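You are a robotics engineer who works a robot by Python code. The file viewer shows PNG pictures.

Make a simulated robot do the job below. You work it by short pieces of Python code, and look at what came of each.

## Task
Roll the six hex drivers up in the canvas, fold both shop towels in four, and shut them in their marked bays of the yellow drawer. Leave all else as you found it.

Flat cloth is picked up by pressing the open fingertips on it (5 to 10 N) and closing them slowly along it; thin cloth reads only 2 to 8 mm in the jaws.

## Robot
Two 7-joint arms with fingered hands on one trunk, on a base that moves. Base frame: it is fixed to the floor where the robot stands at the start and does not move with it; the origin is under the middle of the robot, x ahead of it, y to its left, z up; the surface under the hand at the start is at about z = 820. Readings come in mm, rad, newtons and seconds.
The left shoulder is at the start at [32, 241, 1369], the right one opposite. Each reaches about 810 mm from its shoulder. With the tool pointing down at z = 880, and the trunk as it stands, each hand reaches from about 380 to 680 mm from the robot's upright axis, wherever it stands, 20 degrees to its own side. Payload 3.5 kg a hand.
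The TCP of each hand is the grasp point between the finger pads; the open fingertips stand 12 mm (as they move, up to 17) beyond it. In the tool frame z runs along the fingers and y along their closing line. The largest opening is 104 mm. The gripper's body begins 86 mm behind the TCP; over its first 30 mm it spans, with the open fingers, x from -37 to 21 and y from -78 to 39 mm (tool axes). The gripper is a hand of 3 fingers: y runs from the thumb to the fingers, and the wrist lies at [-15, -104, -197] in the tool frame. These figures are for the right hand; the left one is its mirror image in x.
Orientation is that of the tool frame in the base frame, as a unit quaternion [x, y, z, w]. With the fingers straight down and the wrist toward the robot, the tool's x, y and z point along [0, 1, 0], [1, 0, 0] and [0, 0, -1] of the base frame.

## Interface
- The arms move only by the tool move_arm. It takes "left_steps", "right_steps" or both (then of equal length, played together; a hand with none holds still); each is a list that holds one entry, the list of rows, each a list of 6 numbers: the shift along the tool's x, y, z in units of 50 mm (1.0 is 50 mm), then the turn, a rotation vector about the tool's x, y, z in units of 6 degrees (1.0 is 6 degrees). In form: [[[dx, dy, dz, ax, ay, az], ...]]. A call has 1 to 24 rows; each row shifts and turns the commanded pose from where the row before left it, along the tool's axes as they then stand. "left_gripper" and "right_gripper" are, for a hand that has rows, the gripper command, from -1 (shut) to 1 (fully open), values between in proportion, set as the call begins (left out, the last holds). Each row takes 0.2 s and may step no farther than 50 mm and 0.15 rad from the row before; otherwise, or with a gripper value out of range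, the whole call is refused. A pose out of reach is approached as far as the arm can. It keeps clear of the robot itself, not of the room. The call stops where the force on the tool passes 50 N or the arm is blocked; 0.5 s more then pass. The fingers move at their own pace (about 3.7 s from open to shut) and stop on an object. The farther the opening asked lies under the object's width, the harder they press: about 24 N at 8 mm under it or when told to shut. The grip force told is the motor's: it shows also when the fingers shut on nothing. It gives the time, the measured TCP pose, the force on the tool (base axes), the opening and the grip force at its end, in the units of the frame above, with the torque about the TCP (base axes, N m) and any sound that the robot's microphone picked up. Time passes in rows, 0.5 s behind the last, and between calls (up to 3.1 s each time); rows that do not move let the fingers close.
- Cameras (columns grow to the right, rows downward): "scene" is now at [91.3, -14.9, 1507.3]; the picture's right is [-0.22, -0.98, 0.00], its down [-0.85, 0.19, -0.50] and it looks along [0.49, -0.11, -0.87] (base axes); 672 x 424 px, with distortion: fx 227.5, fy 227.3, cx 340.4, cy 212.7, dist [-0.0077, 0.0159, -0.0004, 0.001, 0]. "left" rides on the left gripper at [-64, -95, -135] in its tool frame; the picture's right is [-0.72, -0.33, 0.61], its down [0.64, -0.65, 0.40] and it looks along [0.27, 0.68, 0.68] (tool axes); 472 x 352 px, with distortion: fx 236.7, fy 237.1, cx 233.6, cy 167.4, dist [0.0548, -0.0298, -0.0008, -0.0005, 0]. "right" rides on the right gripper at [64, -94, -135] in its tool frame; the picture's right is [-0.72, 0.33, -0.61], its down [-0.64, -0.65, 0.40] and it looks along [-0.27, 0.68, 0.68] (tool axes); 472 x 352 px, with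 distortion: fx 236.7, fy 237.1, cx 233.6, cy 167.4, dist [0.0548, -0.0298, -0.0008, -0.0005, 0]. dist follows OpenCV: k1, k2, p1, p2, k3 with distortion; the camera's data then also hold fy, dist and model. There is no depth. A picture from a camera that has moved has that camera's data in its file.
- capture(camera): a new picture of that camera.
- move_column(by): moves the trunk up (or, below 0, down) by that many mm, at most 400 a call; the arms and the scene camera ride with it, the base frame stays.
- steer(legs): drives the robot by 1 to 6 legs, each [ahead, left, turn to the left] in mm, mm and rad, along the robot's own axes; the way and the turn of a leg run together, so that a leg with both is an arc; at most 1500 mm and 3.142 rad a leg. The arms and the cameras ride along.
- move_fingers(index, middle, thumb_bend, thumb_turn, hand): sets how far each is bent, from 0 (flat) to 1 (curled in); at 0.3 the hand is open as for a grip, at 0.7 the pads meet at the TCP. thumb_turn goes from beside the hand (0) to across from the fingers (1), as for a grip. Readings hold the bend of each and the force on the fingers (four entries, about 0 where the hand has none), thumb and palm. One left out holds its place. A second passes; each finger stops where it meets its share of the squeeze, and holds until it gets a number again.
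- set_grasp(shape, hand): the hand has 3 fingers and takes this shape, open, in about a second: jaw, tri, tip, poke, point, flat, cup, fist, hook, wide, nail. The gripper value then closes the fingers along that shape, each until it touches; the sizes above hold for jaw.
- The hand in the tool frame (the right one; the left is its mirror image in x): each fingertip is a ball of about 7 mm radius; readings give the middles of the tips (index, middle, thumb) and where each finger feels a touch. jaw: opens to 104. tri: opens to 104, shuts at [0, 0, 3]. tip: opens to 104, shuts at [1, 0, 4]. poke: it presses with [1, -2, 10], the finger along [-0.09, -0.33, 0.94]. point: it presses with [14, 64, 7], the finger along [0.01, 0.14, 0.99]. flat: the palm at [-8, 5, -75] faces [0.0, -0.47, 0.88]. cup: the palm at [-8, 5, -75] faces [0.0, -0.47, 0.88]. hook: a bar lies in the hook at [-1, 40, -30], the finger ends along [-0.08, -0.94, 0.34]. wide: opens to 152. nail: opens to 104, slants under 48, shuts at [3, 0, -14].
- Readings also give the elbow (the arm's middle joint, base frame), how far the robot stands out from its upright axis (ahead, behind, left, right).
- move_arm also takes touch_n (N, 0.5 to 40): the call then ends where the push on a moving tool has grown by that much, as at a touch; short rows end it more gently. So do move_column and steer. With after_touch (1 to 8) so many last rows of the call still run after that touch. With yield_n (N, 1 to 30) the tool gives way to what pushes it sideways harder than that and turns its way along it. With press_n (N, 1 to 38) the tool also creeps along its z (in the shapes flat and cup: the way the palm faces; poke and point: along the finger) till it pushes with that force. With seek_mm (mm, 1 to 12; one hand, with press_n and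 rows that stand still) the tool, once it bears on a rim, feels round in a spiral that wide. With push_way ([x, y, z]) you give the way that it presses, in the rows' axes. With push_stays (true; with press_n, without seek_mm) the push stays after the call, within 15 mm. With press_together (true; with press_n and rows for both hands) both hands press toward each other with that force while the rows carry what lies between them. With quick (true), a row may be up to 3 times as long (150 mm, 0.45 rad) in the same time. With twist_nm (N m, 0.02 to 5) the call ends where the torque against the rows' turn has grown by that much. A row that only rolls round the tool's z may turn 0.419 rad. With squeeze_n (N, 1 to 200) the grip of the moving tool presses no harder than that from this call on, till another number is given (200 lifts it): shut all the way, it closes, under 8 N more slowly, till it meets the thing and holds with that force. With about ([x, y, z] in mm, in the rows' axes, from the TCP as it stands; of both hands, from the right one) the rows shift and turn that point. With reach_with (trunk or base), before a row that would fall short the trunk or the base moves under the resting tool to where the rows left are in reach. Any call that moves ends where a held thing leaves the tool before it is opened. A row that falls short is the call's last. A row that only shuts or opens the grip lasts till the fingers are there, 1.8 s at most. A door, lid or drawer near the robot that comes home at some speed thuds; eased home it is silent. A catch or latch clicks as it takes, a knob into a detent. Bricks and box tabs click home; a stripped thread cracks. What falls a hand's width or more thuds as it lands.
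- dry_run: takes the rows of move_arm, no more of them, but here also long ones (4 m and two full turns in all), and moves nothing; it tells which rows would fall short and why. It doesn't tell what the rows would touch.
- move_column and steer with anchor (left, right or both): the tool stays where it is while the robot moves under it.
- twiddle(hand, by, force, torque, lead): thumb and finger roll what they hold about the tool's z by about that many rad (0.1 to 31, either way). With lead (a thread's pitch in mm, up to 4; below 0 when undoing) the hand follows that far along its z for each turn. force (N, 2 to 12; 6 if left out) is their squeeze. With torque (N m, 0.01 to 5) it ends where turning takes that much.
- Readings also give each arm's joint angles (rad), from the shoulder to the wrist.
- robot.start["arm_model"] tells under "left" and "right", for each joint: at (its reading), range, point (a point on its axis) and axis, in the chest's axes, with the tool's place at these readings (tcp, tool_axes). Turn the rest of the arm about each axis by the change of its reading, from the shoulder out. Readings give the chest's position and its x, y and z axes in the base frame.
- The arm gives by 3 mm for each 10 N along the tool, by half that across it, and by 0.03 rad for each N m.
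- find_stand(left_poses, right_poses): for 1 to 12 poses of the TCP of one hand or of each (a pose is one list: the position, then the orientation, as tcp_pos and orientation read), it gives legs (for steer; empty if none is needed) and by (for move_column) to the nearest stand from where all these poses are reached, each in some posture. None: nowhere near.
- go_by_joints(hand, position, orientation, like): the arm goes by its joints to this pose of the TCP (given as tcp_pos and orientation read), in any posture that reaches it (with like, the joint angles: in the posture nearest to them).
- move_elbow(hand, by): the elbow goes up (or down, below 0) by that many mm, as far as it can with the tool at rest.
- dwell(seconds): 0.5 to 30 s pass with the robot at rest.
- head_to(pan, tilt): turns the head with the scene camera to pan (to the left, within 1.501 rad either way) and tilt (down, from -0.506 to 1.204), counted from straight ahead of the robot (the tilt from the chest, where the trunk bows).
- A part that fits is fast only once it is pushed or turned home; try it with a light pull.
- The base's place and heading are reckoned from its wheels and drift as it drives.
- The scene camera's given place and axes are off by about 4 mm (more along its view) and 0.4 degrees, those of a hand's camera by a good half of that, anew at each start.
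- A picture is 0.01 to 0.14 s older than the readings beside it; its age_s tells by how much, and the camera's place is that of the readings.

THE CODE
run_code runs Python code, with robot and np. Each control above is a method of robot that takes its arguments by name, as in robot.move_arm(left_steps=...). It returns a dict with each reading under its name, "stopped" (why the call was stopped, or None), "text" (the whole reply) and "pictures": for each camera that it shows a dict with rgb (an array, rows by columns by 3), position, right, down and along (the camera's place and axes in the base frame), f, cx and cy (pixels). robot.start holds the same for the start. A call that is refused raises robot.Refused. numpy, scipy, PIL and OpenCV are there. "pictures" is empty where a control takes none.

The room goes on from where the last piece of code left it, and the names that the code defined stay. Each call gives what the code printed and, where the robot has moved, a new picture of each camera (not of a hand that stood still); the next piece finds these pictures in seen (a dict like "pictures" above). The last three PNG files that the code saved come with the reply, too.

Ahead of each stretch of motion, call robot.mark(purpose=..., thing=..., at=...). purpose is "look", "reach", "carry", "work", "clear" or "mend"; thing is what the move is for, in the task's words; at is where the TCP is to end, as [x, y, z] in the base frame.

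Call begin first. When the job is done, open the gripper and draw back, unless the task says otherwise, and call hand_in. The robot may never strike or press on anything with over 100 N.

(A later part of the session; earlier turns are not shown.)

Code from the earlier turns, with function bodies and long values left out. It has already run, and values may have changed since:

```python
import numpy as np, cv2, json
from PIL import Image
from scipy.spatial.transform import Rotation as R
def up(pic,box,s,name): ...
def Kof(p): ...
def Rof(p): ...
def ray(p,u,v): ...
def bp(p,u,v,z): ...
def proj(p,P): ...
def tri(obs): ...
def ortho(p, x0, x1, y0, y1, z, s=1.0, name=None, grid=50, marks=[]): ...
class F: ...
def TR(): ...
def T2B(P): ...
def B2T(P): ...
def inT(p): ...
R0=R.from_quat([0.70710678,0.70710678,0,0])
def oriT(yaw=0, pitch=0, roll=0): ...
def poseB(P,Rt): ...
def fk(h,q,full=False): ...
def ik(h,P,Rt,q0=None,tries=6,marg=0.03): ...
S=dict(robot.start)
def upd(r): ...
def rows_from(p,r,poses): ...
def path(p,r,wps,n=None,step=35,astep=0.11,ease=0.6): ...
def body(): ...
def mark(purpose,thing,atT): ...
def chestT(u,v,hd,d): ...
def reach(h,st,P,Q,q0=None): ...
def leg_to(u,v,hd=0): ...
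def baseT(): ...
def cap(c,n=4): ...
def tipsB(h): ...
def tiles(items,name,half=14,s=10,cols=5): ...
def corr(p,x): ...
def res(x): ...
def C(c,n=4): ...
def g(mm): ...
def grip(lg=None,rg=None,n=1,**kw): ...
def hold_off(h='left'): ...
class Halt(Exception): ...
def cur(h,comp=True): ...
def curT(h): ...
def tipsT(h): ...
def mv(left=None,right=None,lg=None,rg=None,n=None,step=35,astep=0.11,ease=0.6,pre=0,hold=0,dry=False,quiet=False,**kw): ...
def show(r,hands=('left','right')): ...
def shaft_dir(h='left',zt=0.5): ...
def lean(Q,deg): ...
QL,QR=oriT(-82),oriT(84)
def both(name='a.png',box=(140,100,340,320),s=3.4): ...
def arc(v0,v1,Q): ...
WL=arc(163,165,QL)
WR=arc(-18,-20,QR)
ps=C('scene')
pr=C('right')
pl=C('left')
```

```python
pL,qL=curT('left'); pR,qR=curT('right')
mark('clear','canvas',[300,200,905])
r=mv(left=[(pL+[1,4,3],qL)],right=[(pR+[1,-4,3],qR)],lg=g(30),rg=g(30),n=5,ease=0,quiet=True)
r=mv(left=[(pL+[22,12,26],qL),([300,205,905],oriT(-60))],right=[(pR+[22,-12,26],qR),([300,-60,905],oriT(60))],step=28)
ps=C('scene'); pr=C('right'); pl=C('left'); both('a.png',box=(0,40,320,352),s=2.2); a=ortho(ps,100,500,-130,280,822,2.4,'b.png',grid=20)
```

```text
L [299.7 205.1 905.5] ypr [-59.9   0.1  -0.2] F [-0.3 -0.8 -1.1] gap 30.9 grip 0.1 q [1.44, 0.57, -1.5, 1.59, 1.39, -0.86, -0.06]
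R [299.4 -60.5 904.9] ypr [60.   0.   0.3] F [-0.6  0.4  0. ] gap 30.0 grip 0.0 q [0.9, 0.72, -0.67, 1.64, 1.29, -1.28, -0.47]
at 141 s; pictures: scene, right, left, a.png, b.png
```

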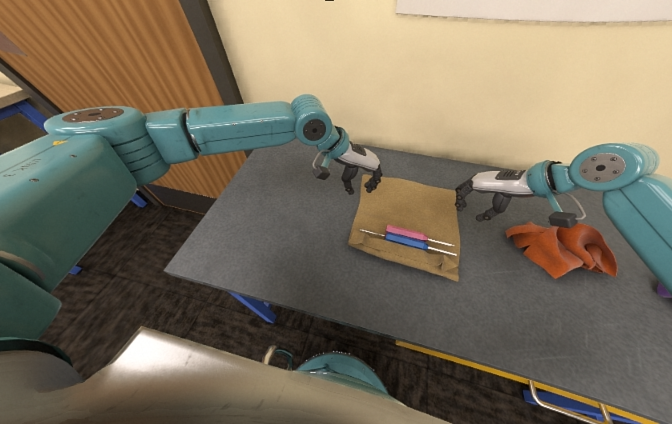

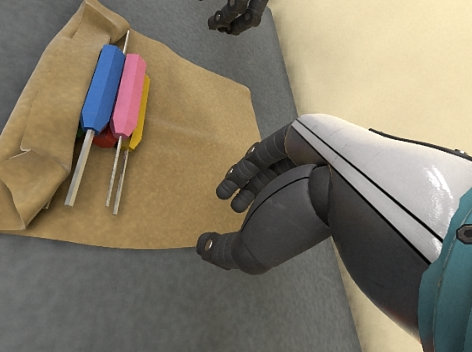

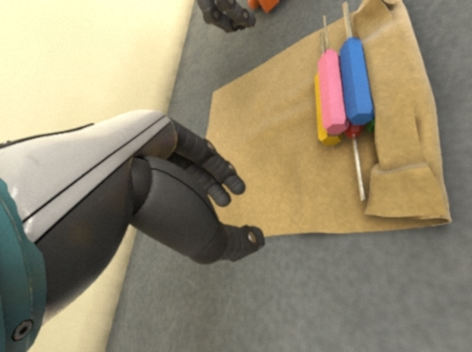

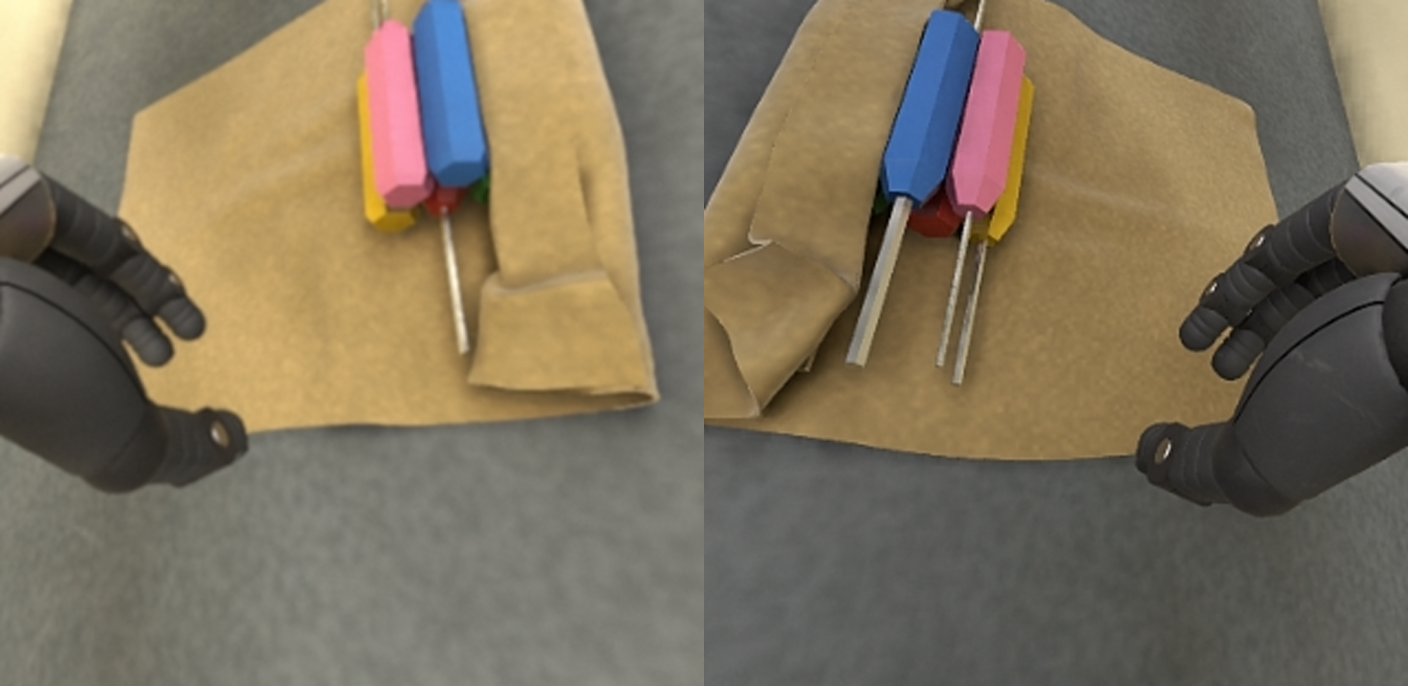

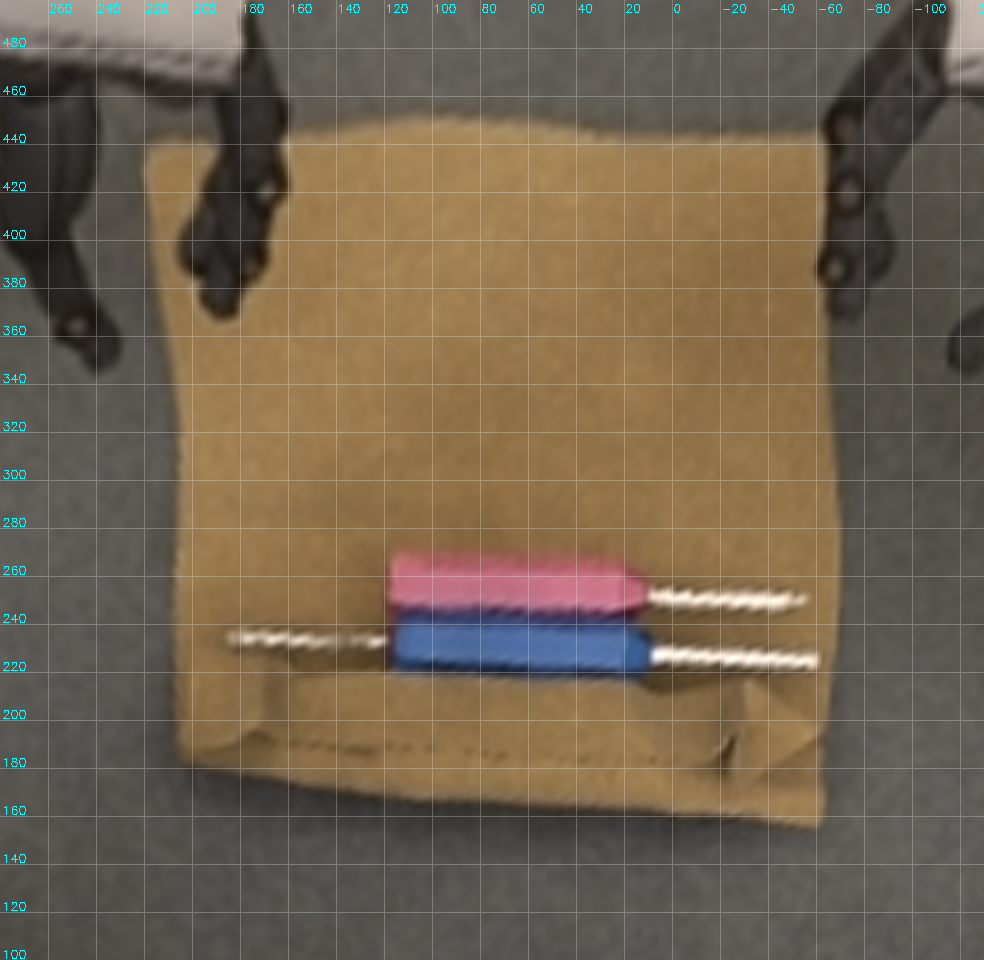

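```python
pr=C('right',8); pl=C('left',8)
up(pr,(0,0,160,250),4.5,'a.png'); up(pl,(300,0,472,240),4.5,'b.png')
a=ortho(pr,130,290,-90,230,835,3.6); b=ortho(pl,130,290,-90,230,835,3.6)
ortho(pr,130,290,-90,230,835,3.6,'t1.png',grid=20); ortho(pl,130,290,-90,230,835,3.6,'t2.png',grid=20)
Image.fromarray(np.vstack([np.array(Image.open('t1.png')),np.array(Image.open('t2.png'))])).save('c.png')
import os
for f in('a.png','b.png','c.png'): Image.open(f).save(f)
```

```text
at 141 s; pictures: a.png, b.png, c.png
```

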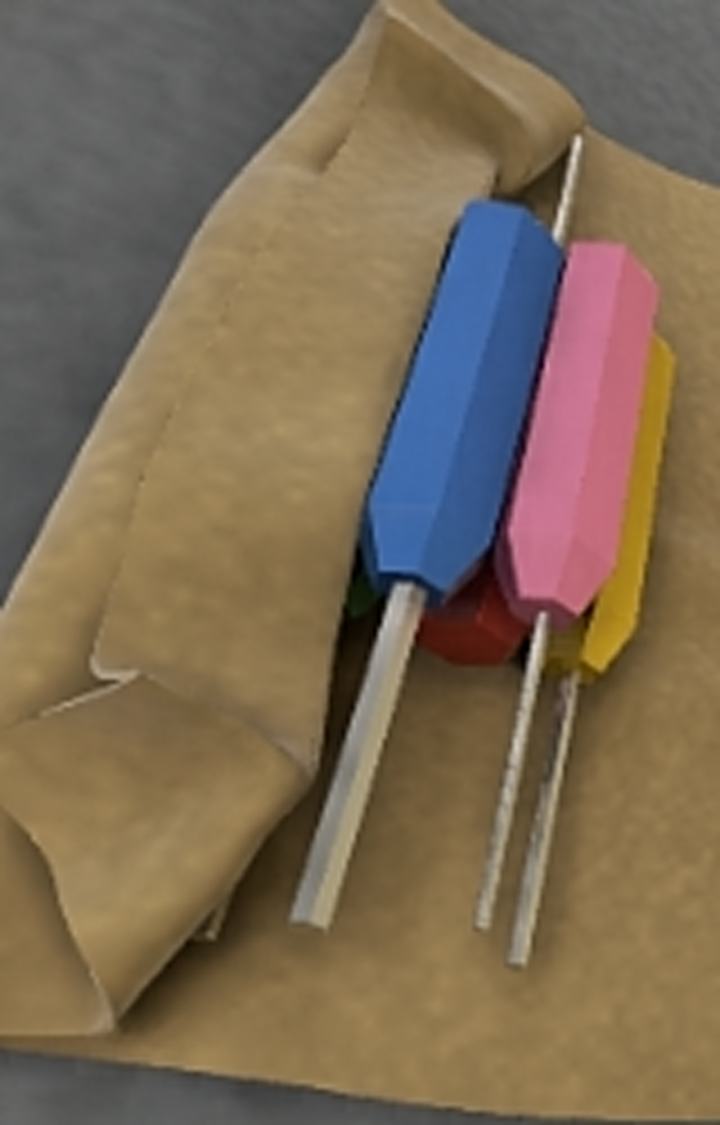

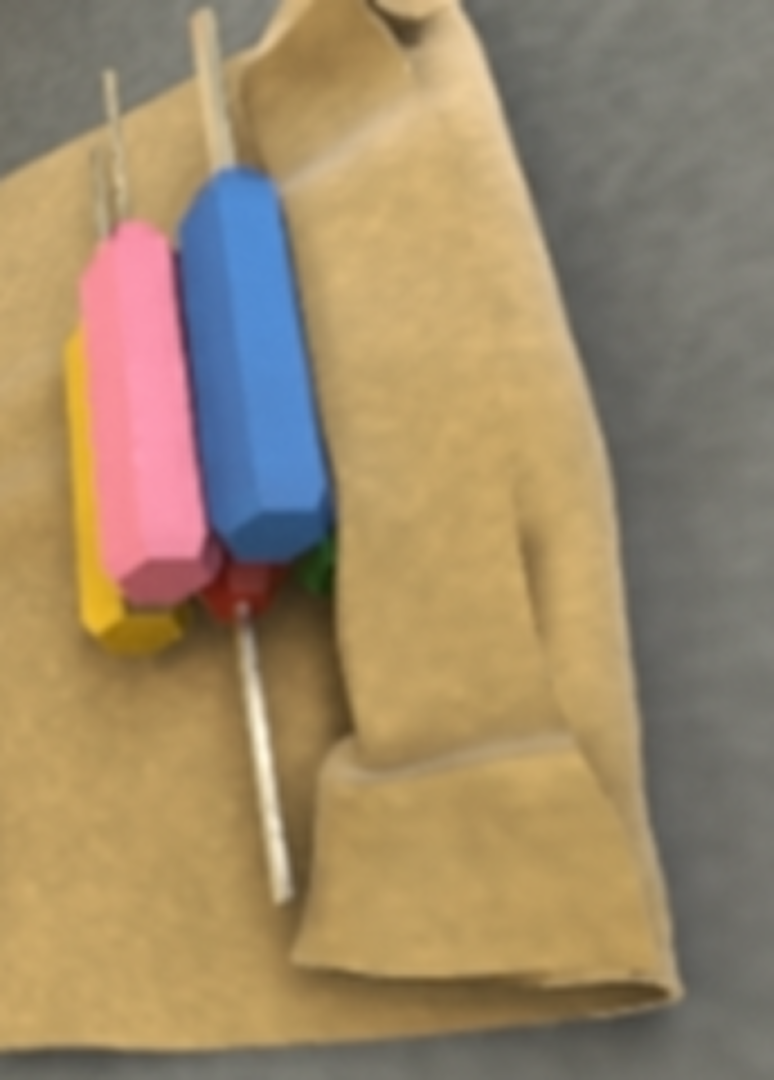

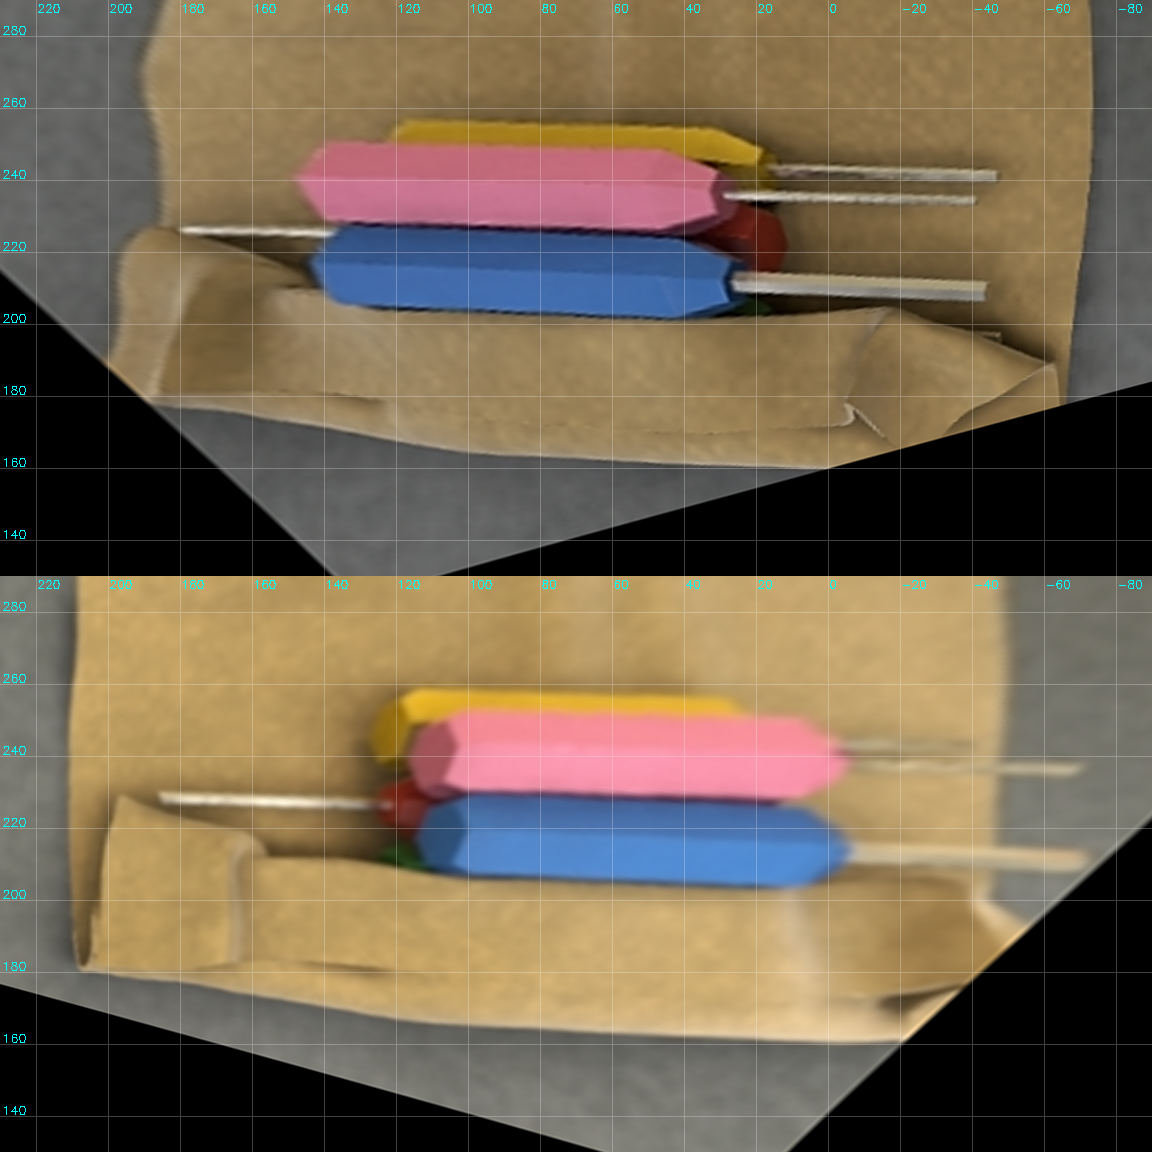

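```python
CAMT={}
for h in('left','right'): CAMT[h]=shaft_dir(h)
def cam_at(h,P,Q):
    q=dict(CAMT[h]); q['position']=np.array(P)+Q.apply(CAMT[h]['position'])
    for k in('right','down','along'): q[k]=Q.apply(CAMT[h][k])
    return q
def QE(y,p,r): return R.from_euler('ZYX',[y,p,r],degrees=True)*R0
cr=cam_at('right',[202.1,-19.8,870.5],QE(84.8,3,33)); cl=cam_at('left',[203,164.1,869],QE(-83.2,4.4,-32.7))
ax=np.array([-236.3,137])
for c,pts in((cr,[(92,5),(90,35),(80,55),(50,73),(5,80),(30,85),(55,130)]),(cl,[(441,5),(441,30),(448,55),(468,80),(448,180)])):
    for uv in pts:
        d=ray(c,*uv); o=c['position']; t=((ax-o[:2])@d[:2])/(d[:2]@d[:2]); X=o+t*d
        print(uv,X,'r',round(np.linalg.norm(X[:2]-ax)))
print(tri([(pr,85.6,1.8),(pl,426.7,164.4)]),tri([(pr,112,27.8),(pl,376.7,172.2)]))
print(tri([(pr,68.9,171.1),(pl,300+245/4.5,65/4.5)]))
```

```text
(92, 5) [-87.7 259.4 885.8] r 193
(90, 35) [-103.8  253.7  841.6] r 177
(80, 55) [-127.9  242.8  807.7] r 151
(50, 73) [-175.   211.7  778.1] r 97
(5, 80) [-218.7  164.9  778.1] r 33
(30, 85) [-201.3  186.5  761.7] r 61
(55, 130) [-202.7  184.8  660.1] r 58
(441, 5) [-97.3 -19.6 899.9] r 209
(441, 30) [-109.8  -14.2  871. ] r 197
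(448, 55) [-130.4   -3.4  839. ] r 176
(468, 80) [-162.2   19.3  806.8] r 139
(448, 180) [-206.8   70.1  616.7] r 73
(array([182.4, 170.5, 846.6]), [[1.3, 0.8], [2.2, -0.5]]) (array([212. , 165.2, 837.6]), [[2.4, 1.1], [3.5, -0.6]])
(array([203.3, -22. , 846.5]), [[-0.7, -0.1], [-0.4, 0.2]])
at 141 s; pictures: none, as the robot has not moved
```

```python
mark('reach','canvas',[190,169,875])
r=upd(robot.steer(legs=[leg_to(-199,76)])); show(r); print(baseT())
for h in('left','right'):
    r=upd(robot.set_grasp(shape='tip',hand=h)); print(S[h+'_finger_gap'],S[h+'_fingertips'],S[h+'_bend'])
QL,QR=lean(oriT(-90),-35),lean(oriT(90),-35)
WL=[([178,170,878],QL)]; WR=[([176,-22,878],QR)]
r=mv(left=WL,right=WR,dry=True)
```

```text
L [337.6 133.  905.3] ypr [-60.8   0.2  -0.2] F [0.1 0.5 0. ] gap 30.9 grip 0.0 q [1.44, 0.57, -1.5, 1.59, 1.39, -0.86, -0.06]
R [ 333.1 -132.3  904.9] ypr [59.2  0.1  0.2] F [ 0.  -0.5 -0.7] gap 30.0 grip 0.1 q [0.9, 0.72, -0.67, 1.65, 1.28, -1.28, -0.47]
(array([-199.8,   71.2]), np.float64(-0.1371851906253989))
96.6 [[-0.7, 57.8, 2.1], [9.3, -4.5, -43.5], [-0.3, -59.1, 1.4]] [0.32, 0.91, 0.3, 0.97]
96.2 [[1.0, 56.5, 2.8], [-9.6, -3.6, -45.0], [0.8, -58.0, 1.8]] [0.31, 0.92, 0.33, 0.98]
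9 rows every row is in reach
left fingertips at the last pose, as now bent (base frame): [[760.0, -72.0, 876.0], [766.0, -7.0, 922.0], [808.0, 34.0, 876.0]]
right fingertips at the last pose, as now bent (base frame): [[725.0, -142.0, 875.0], [683.0, -189.0, 920.0], [678.0, -246.0, 876.0]]
at 144 s; pictures: scene, right, left
```

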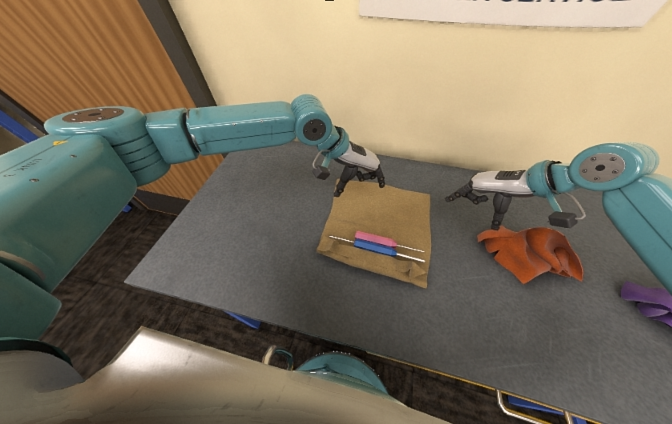

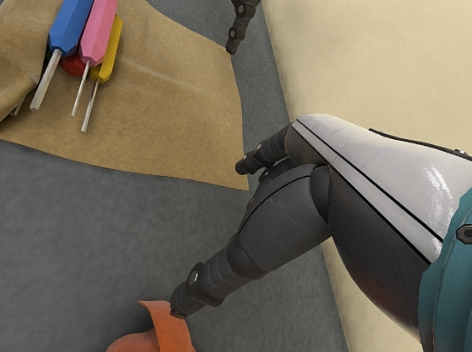

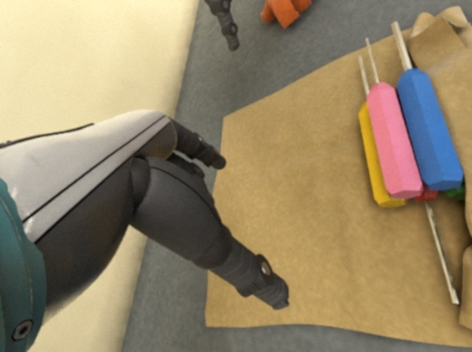

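```python
r=mv(left=[([176,170,866],QL)],right=[([172,-22,866],QR)],lg=g(24),rg=g(24),n=11)
print(tipsT('left'),tipsT('right'),S['left_fingertips'])
ps=C('scene'); pr=C('right',6); pl=C('left',6); both('a.png',box=(120,120,340,340),s=3.2)
def ortho2(pics,x0,x1,y0,y1,z,s,name,grid=20,marks=[],vert=True):
    ims=[]
    for p in pics:
        ortho(p,x0,x1,y0,y1,z,s,'/tmp/t.png',grid=grid,marks=marks); ims.append(np.array(Image.open('/tmp/t.png')))
    Image.fromarray((np.vstack if vert else np.hstack)(ims)).save(name)
ortho2([pl,pr],140,260,-90,230,842,4,'b.png')
```

```text
L [175.9 169.7 866.1] ypr [-90.1  -0.1  34.8] F [ 1.8 -0.2 -3.1] gap 22.3 grip 0.1 q [1.13, 0.98, -1.66, 2.41, 0.31, -0.77, 0.01]
R [171.5 -21.8 866. ] ypr [ 90.1   0.1 -35. ] F [0.4 1.2 0.3] gap 24.4 grip 0.1 q [0.43, 0.82, -0.9, 2.42, 0.5, -0.99, -0.54]
[[178.4 151.  863. ]
 [156.3 173.4 909.7]
 [177.7 189.2 863.4]] [[173.7  -2.8 862.7]
 [151.9 -25.6 909.8]
 [173.3 -42.2 863.3]] [[0.3, 18.7, 4.0], [8.8, -3.5, -47.0], [-0.1, -19.5, 3.1]]
at 149 s; pictures: scene, right, left, a.png, t.png, b.png
```

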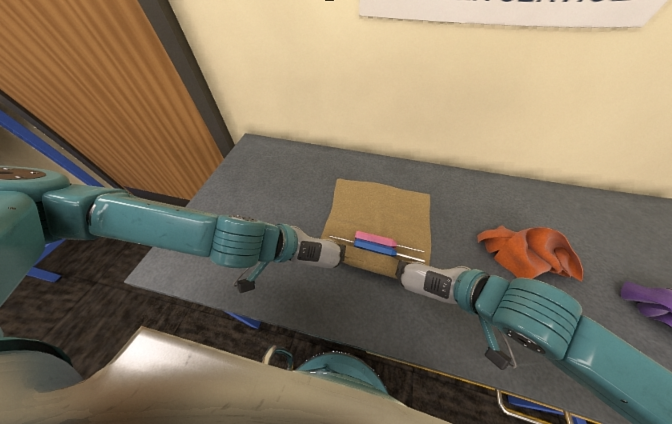

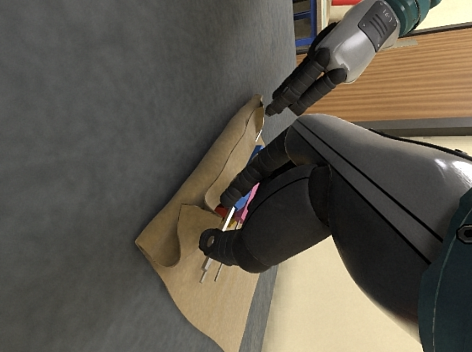

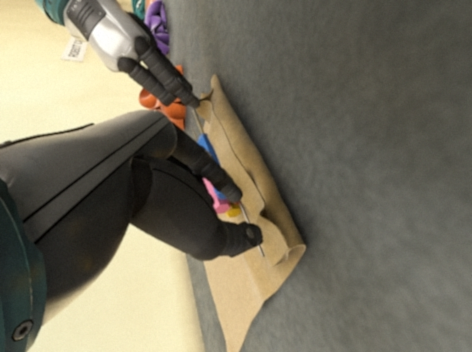

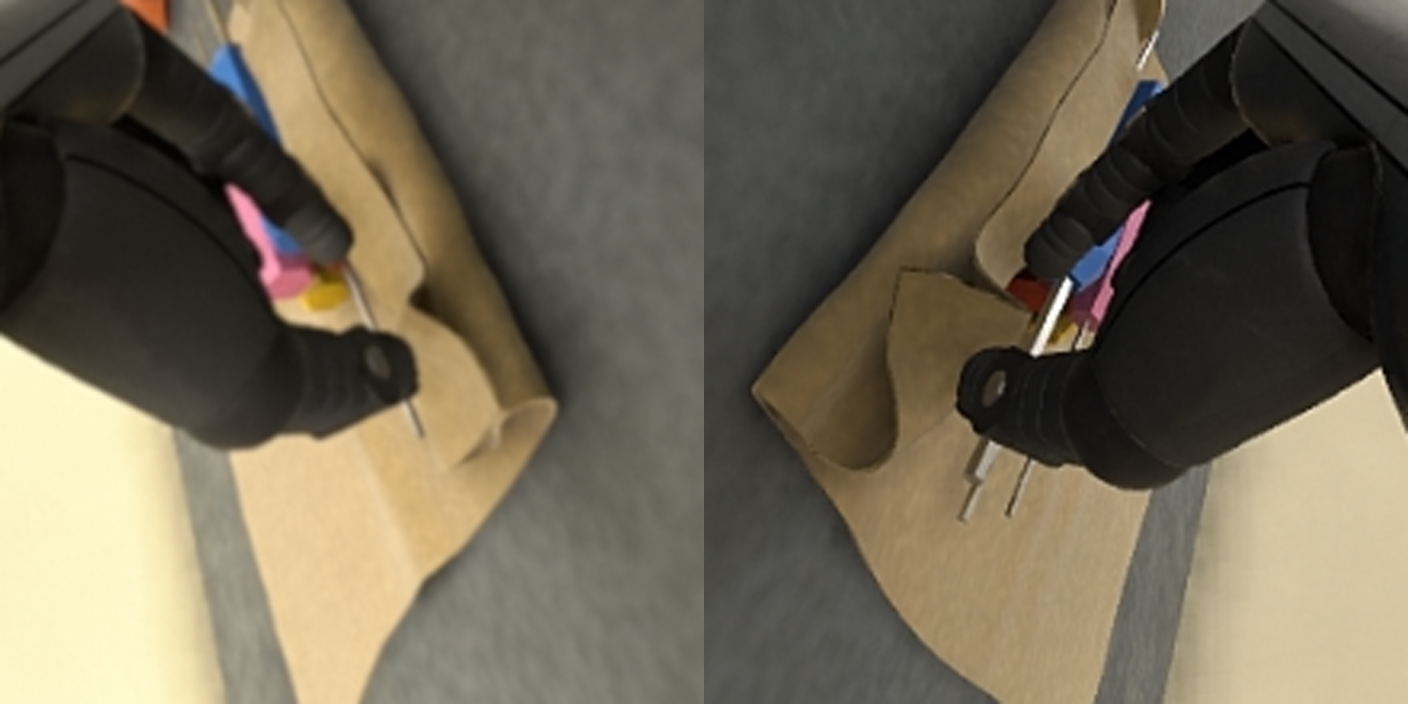

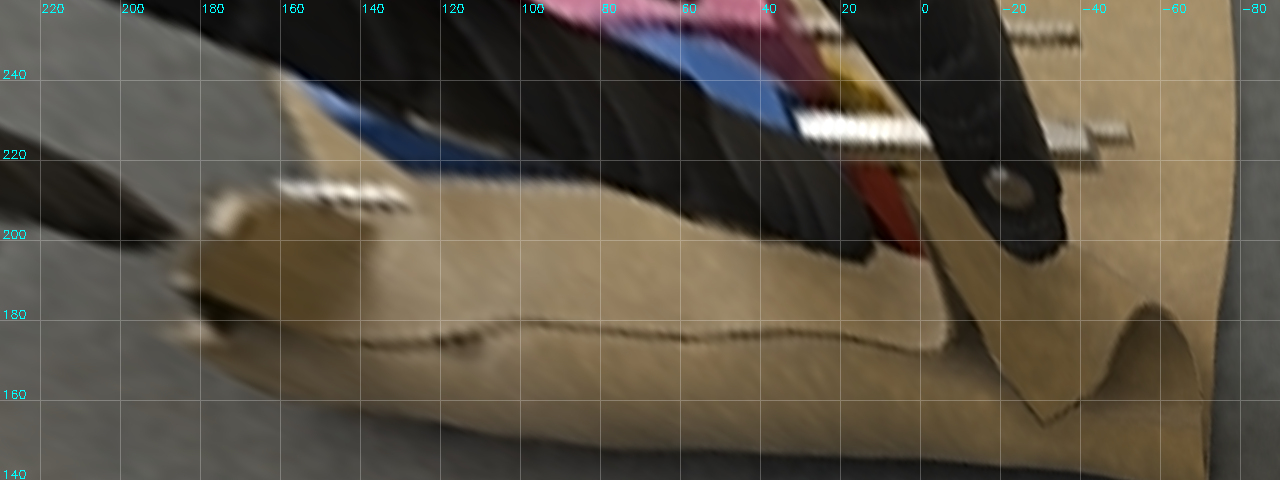

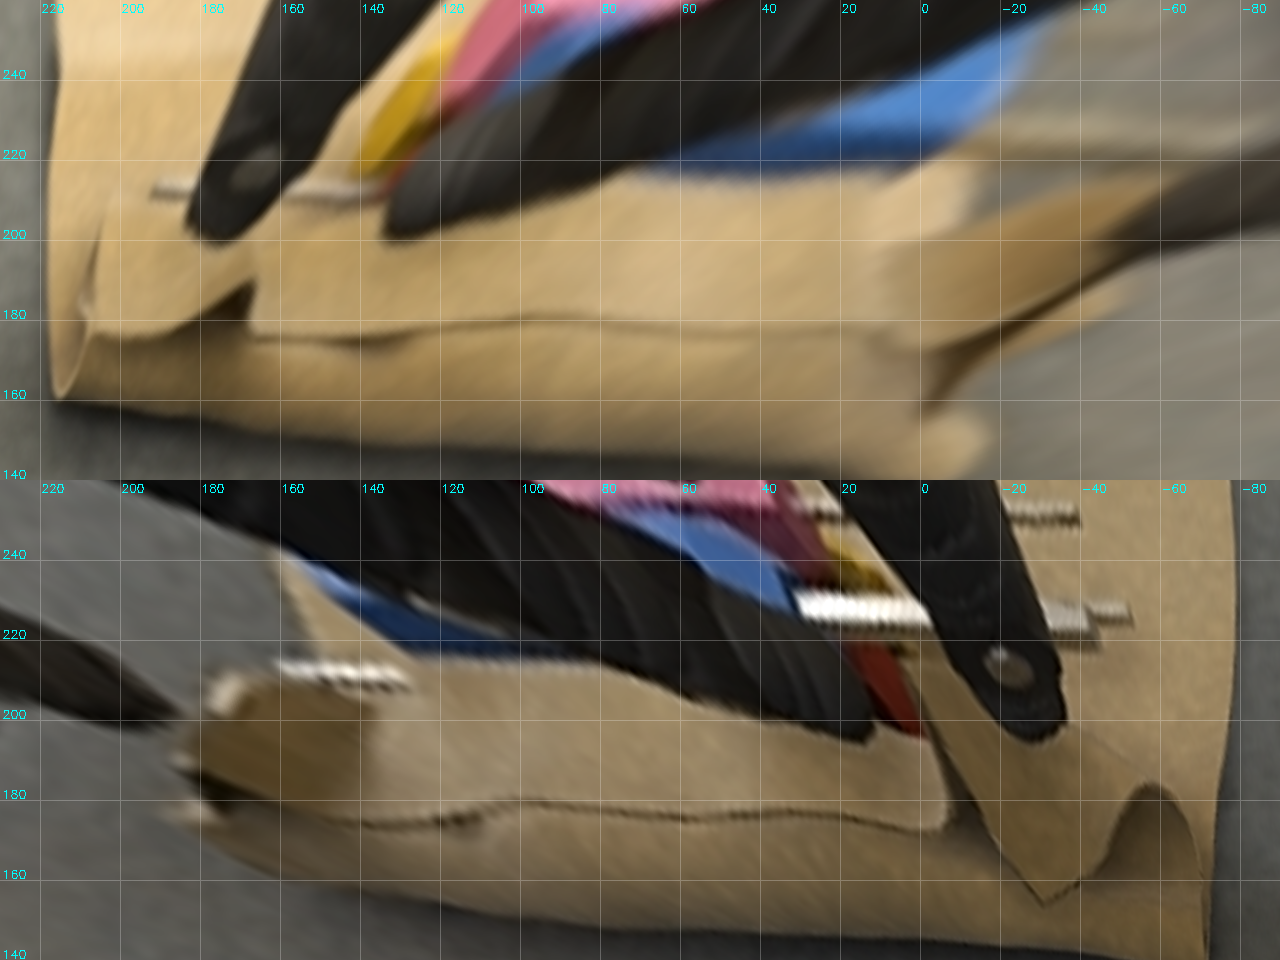

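```python
HIST=[]
_C=C
def C(c,n=4):
    p=_C(c,n); HIST.append((S['time'],c,p)); return p
def ortho2(pics,x0,x1,y0,y1,z,s,name,grid=20,marks=[],vert=True):
    import io
    ims=[]
    for p in pics:
        b=io.BytesIO(); b.name='x.png'
        raw=ortho(p,x0,x1,y0,y1,z,s,None,grid=0); im=raw.copy(); ov=im.copy()
        gx=np.arange(np.ceil(x0/grid)*grid,x1,grid); gy=np.arange(np.ceil(y0/grid)*grid,y1,grid)
        for x in gx: r_=int((x1-x)*s); cv2.line(ov,(0,r_),(im.shape[1],r_),(255,255,255),1)
        for y in gy: c_=int((y1-y)*s); cv2.line(ov,(c_,0),(c_,im.shape[0]),(255,255,255),1)
        im=cv2.addWeighted(ov,0.2,im,0.8,0)
        for x in gx: cv2.putText(im,str(int(x)),(2,int((x1-x)*s)-2),0,0.4,(0,255,255),1)
        for y in gy: cv2.putText(im,str(int(y)),(int((y1-y)*s)+1,12),0,0.38,(0,255,255),1)
        for m in marks: cv2.drawMarker(im,(int((y1-m[1])*s),int((x1-m[0])*s)),(0,255,0),cv2.MARKER_CROSS,10,1)
        ims.append(im)
    Image.fromarray((np.vstack if vert else np.hstack)(ims)).save(name)
mark('mend','canvas',[187,170,841])
r=mv(left=[([187,170,841.5],QL)],right=[([179,-19,841.5],QR)],n=4,ease=0.4)
pr=C('right',6); pl=C('left',6); both('b.png',box=(140,130,320,320),s=3.8)
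r=grip(lg=-1,rg=-1,squeeze_n=10)
pr=C('right',6); pl=C('left',6); both('a.png',box=(140,130,320,320),s=3.8)
```

```text
L [187.6 170.4 841. ] ypr [-90.1   0.   35.2] F [ 2.4 -0.5 -3. ] gap 22.3 grip 0.0 q [1.09, 0.95, -1.67, 2.31, 0.26, -0.71, 0.0]
R [179.2 -19.4 841.4] ypr [ 90.1   0.1 -35. ] F [0.3 0.8 0.5] gap 24.6 grip 0.0 q [0.41, 0.8, -0.92, 2.33, 0.48, -0.92, -0.58]
L [187.7 169.4 842.2] ypr [-90.1  -0.   35.3] F [ 2.8 -3.2 -0.8] gap 0.0 grip 9.7 q [1.09, 0.95, -1.67, 2.31, 0.26, -0.71, 0.0]
R [179.2 -19.2 841.8] ypr [ 90.2  -0.  -35. ] F [0.5 3.1 1.4] gap 0.0 grip 10.4 q [0.41, 0.8, -0.92, 2.34, 0.48, -0.92, -0.57]
at 153 s; pictures: scene, right, left, b.png, a.png
```

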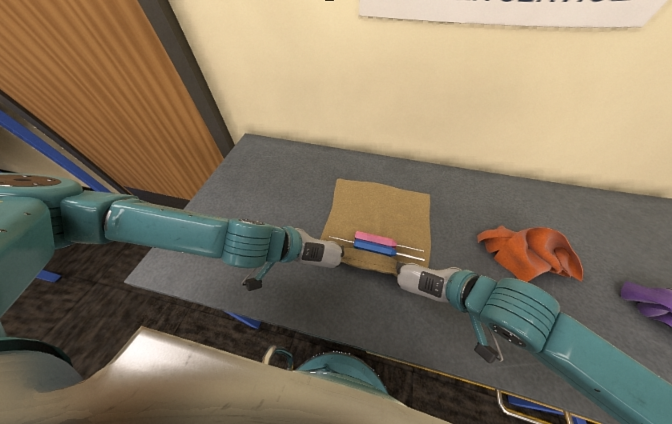

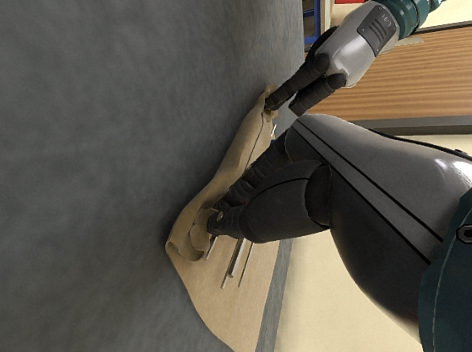

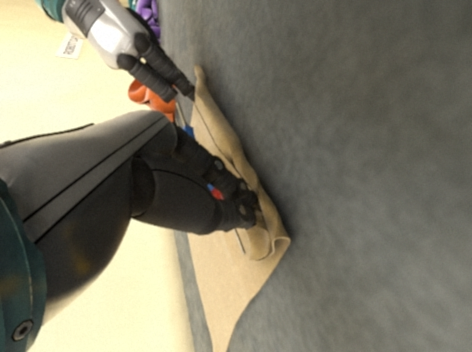

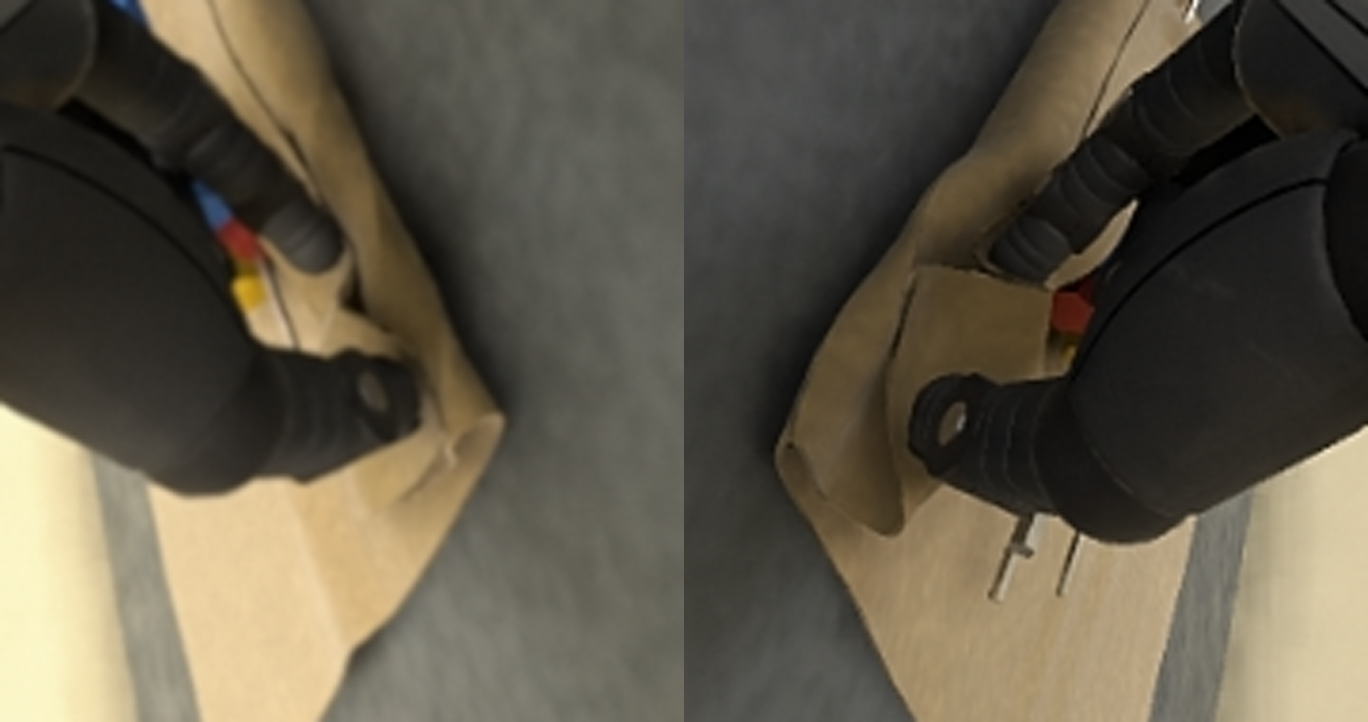

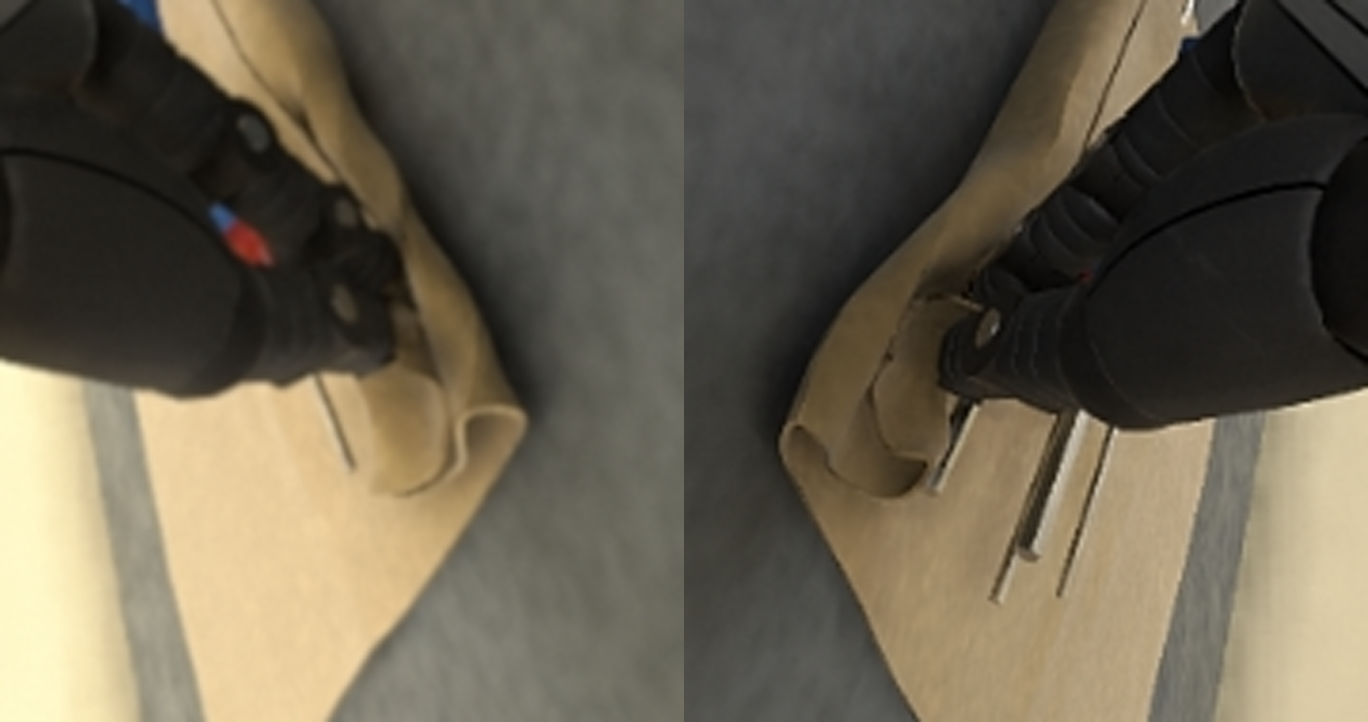

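```python
def arc2(v,yaw,pts): return [([u,v,z],lean(oriT(yaw),a)) for u,z,a in pts]
pts=[(184,864,-24),(194,884,0),(216,886,27),(235,873,48)]
WL=arc2(168,-90,pts); WR=arc2(-17.5,90,pts)
mark('work','canvas',[235,168,873])
r=mv(left=WL,right=WR,n=15,dry=True)
r=mv(left=WL,right=WR,n=15)
ps=C('scene'); pr=C('right'); pl=C('left'); both('a.png',box=(120,60,360,320),s=2.9); up(ps,(290,170,470,320),6,'b.png')
```

```text
15 rows every row is in reach
left fingertips at the last pose, as now bent (base frame): [[824.0, -42.0, 875.0], [880.0, -61.0, 902.0], [834.0, -37.0, 869.0]]
right fingertips at the last pose, as now bent (base frame): [[756.0, -204.0, 870.0], [796.0, -235.0, 901.0], [752.0, -216.0, 870.0]]
L [235.3 168.8 870.5] ypr [-89.8   0.  -48.2] F [-4.  -1.7  2.7] gap 0.0 grip 2.5 q [1.35, 0.28, -1.62, 0.73, 2.39, -1.62, -0.95]
R [234.7 -17.5 872.8] ypr [89.6 -0.2 48.1] F [-1.2 -1.7  1.8] gap 0.0 grip 10.3 q [1.11, 0.2, -0.9, 0.75, 1.76, -1.83, -0.8]
at 156 s; pictures: scene, right, left, a.png, b.png
```

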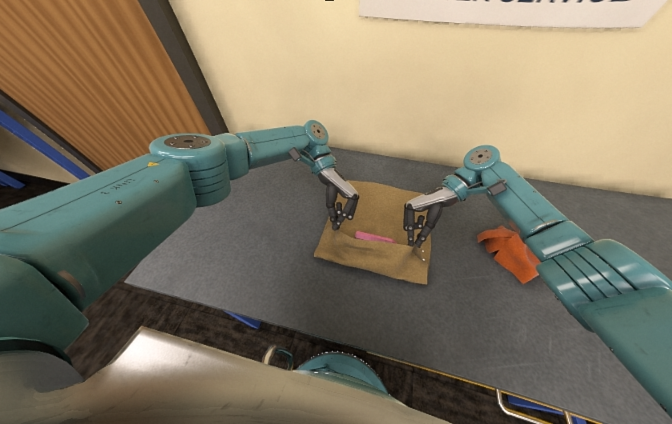

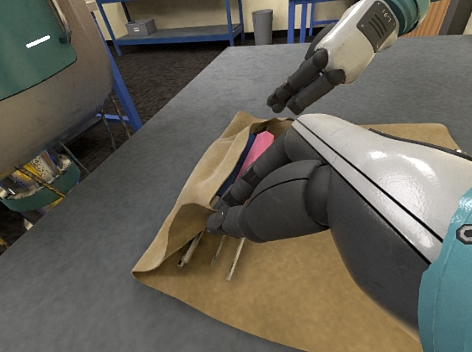

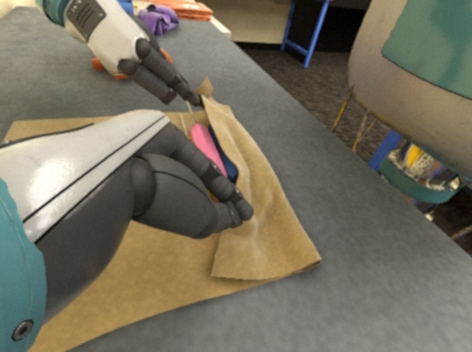

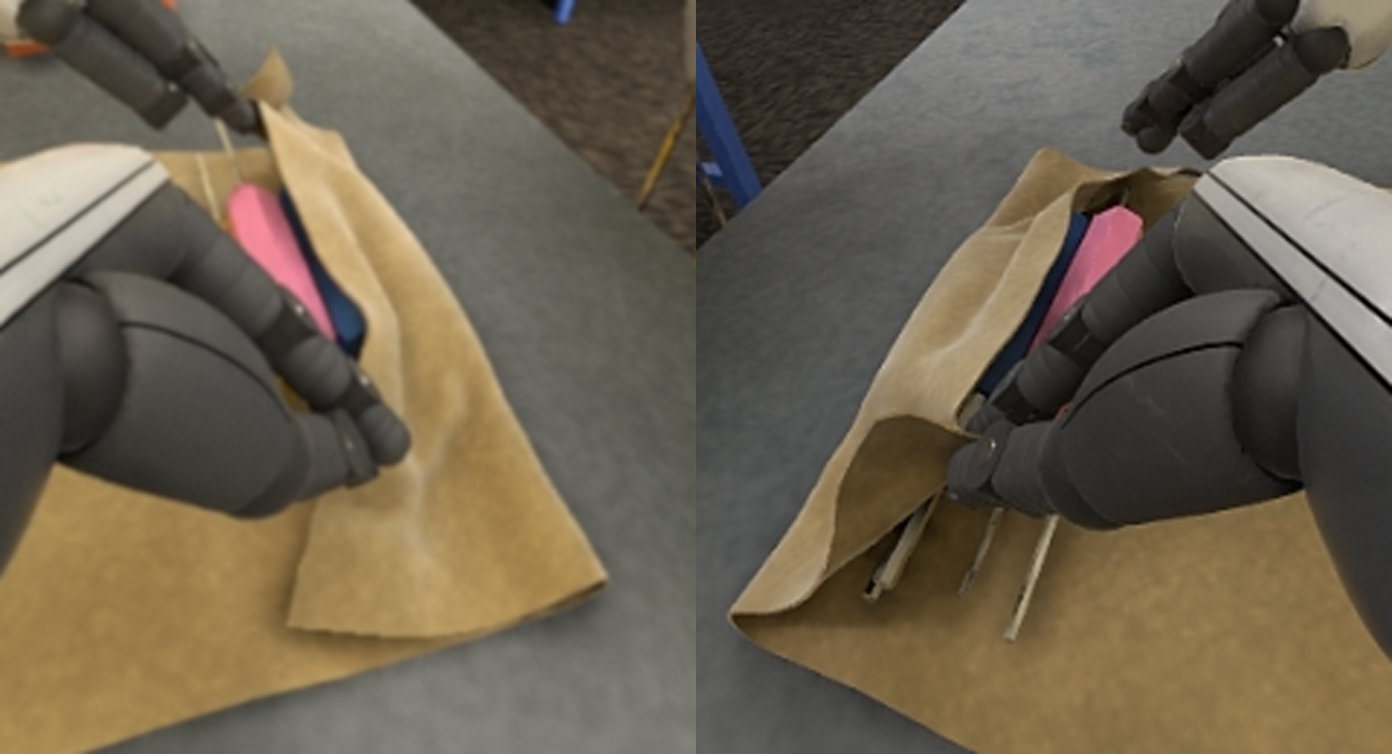

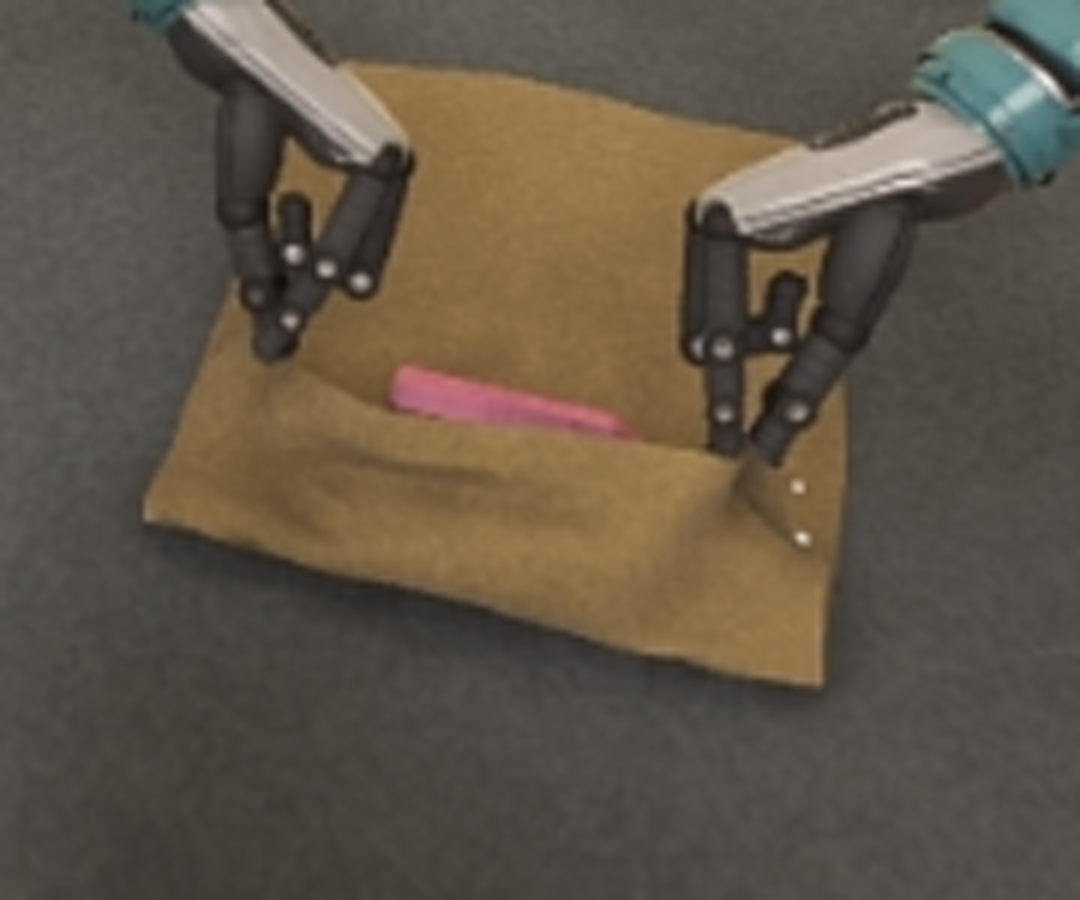

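```python
pL,qL=curT('left'); pR,qR=curT('right')
mark('clear','canvas',[250,-40,895])
r=mv(left=[(pL+[8,4,10],qL)],right=[(pR+[4,-14,-1],qR)],lg=g(36),rg=g(36),n=4,ease=0,quiet=True)
QL,QR=lean(oriT(-82),-16),lean(oriT(82),-16)
WL=[([300,185,895],lean(oriT(-88),15)),([425,184,862],QL)]; WR=[(pR+[20,-20,22],lean(oriT(90),40)),([320,-35,895],lean(oriT(88),10)),([427,-30,862],QR)]
mark('reach','canvas',[433,184,832])
r=mv(left=WL,right=WR,dry=True)
r=mv(left=WL,right=WR)
ps=C('scene'); pr=C('right'); pl=C('left'); ortho2([pl,pr],370,480,-110,260,821,3.6,'a.png'); ortho2([ps],120,480,-110,260,822,2.8,'b.png')
```

```text
12 rows every row is in reach
left fingertips at the last pose, as now bent (base frame): [[1005.0, -132.0, 859.0], [1010.0, -101.0, 910.0], [1021.0, -83.0, 860.0]]
right fingertips at the last pose, as now bent (base frame): [[941.0, -283.0, 858.0], [920.0, -306.0, 909.0], [914.0, -326.0, 857.0]]
L [424.  184.2 862.7] ypr [-82.2  -2.1  15.8] F [ 0.5  1.1 -1.7] gap 35.1 grip 0.0 q [1.45, 0.5, -1.61, 1.14, 1.89, -0.7, -1.12]
R [427.4 -29.2 861.6] ypr [ 82.4  -1.8 -15.8] F [0.  0.9 0. ] gap 35.9 grip 0.0 q [1.1, 0.35, -0.88, 1.1, 1.3, -1.07, -1.11]
at 161 s; pictures: scene, right, left, a.png, b.png
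```

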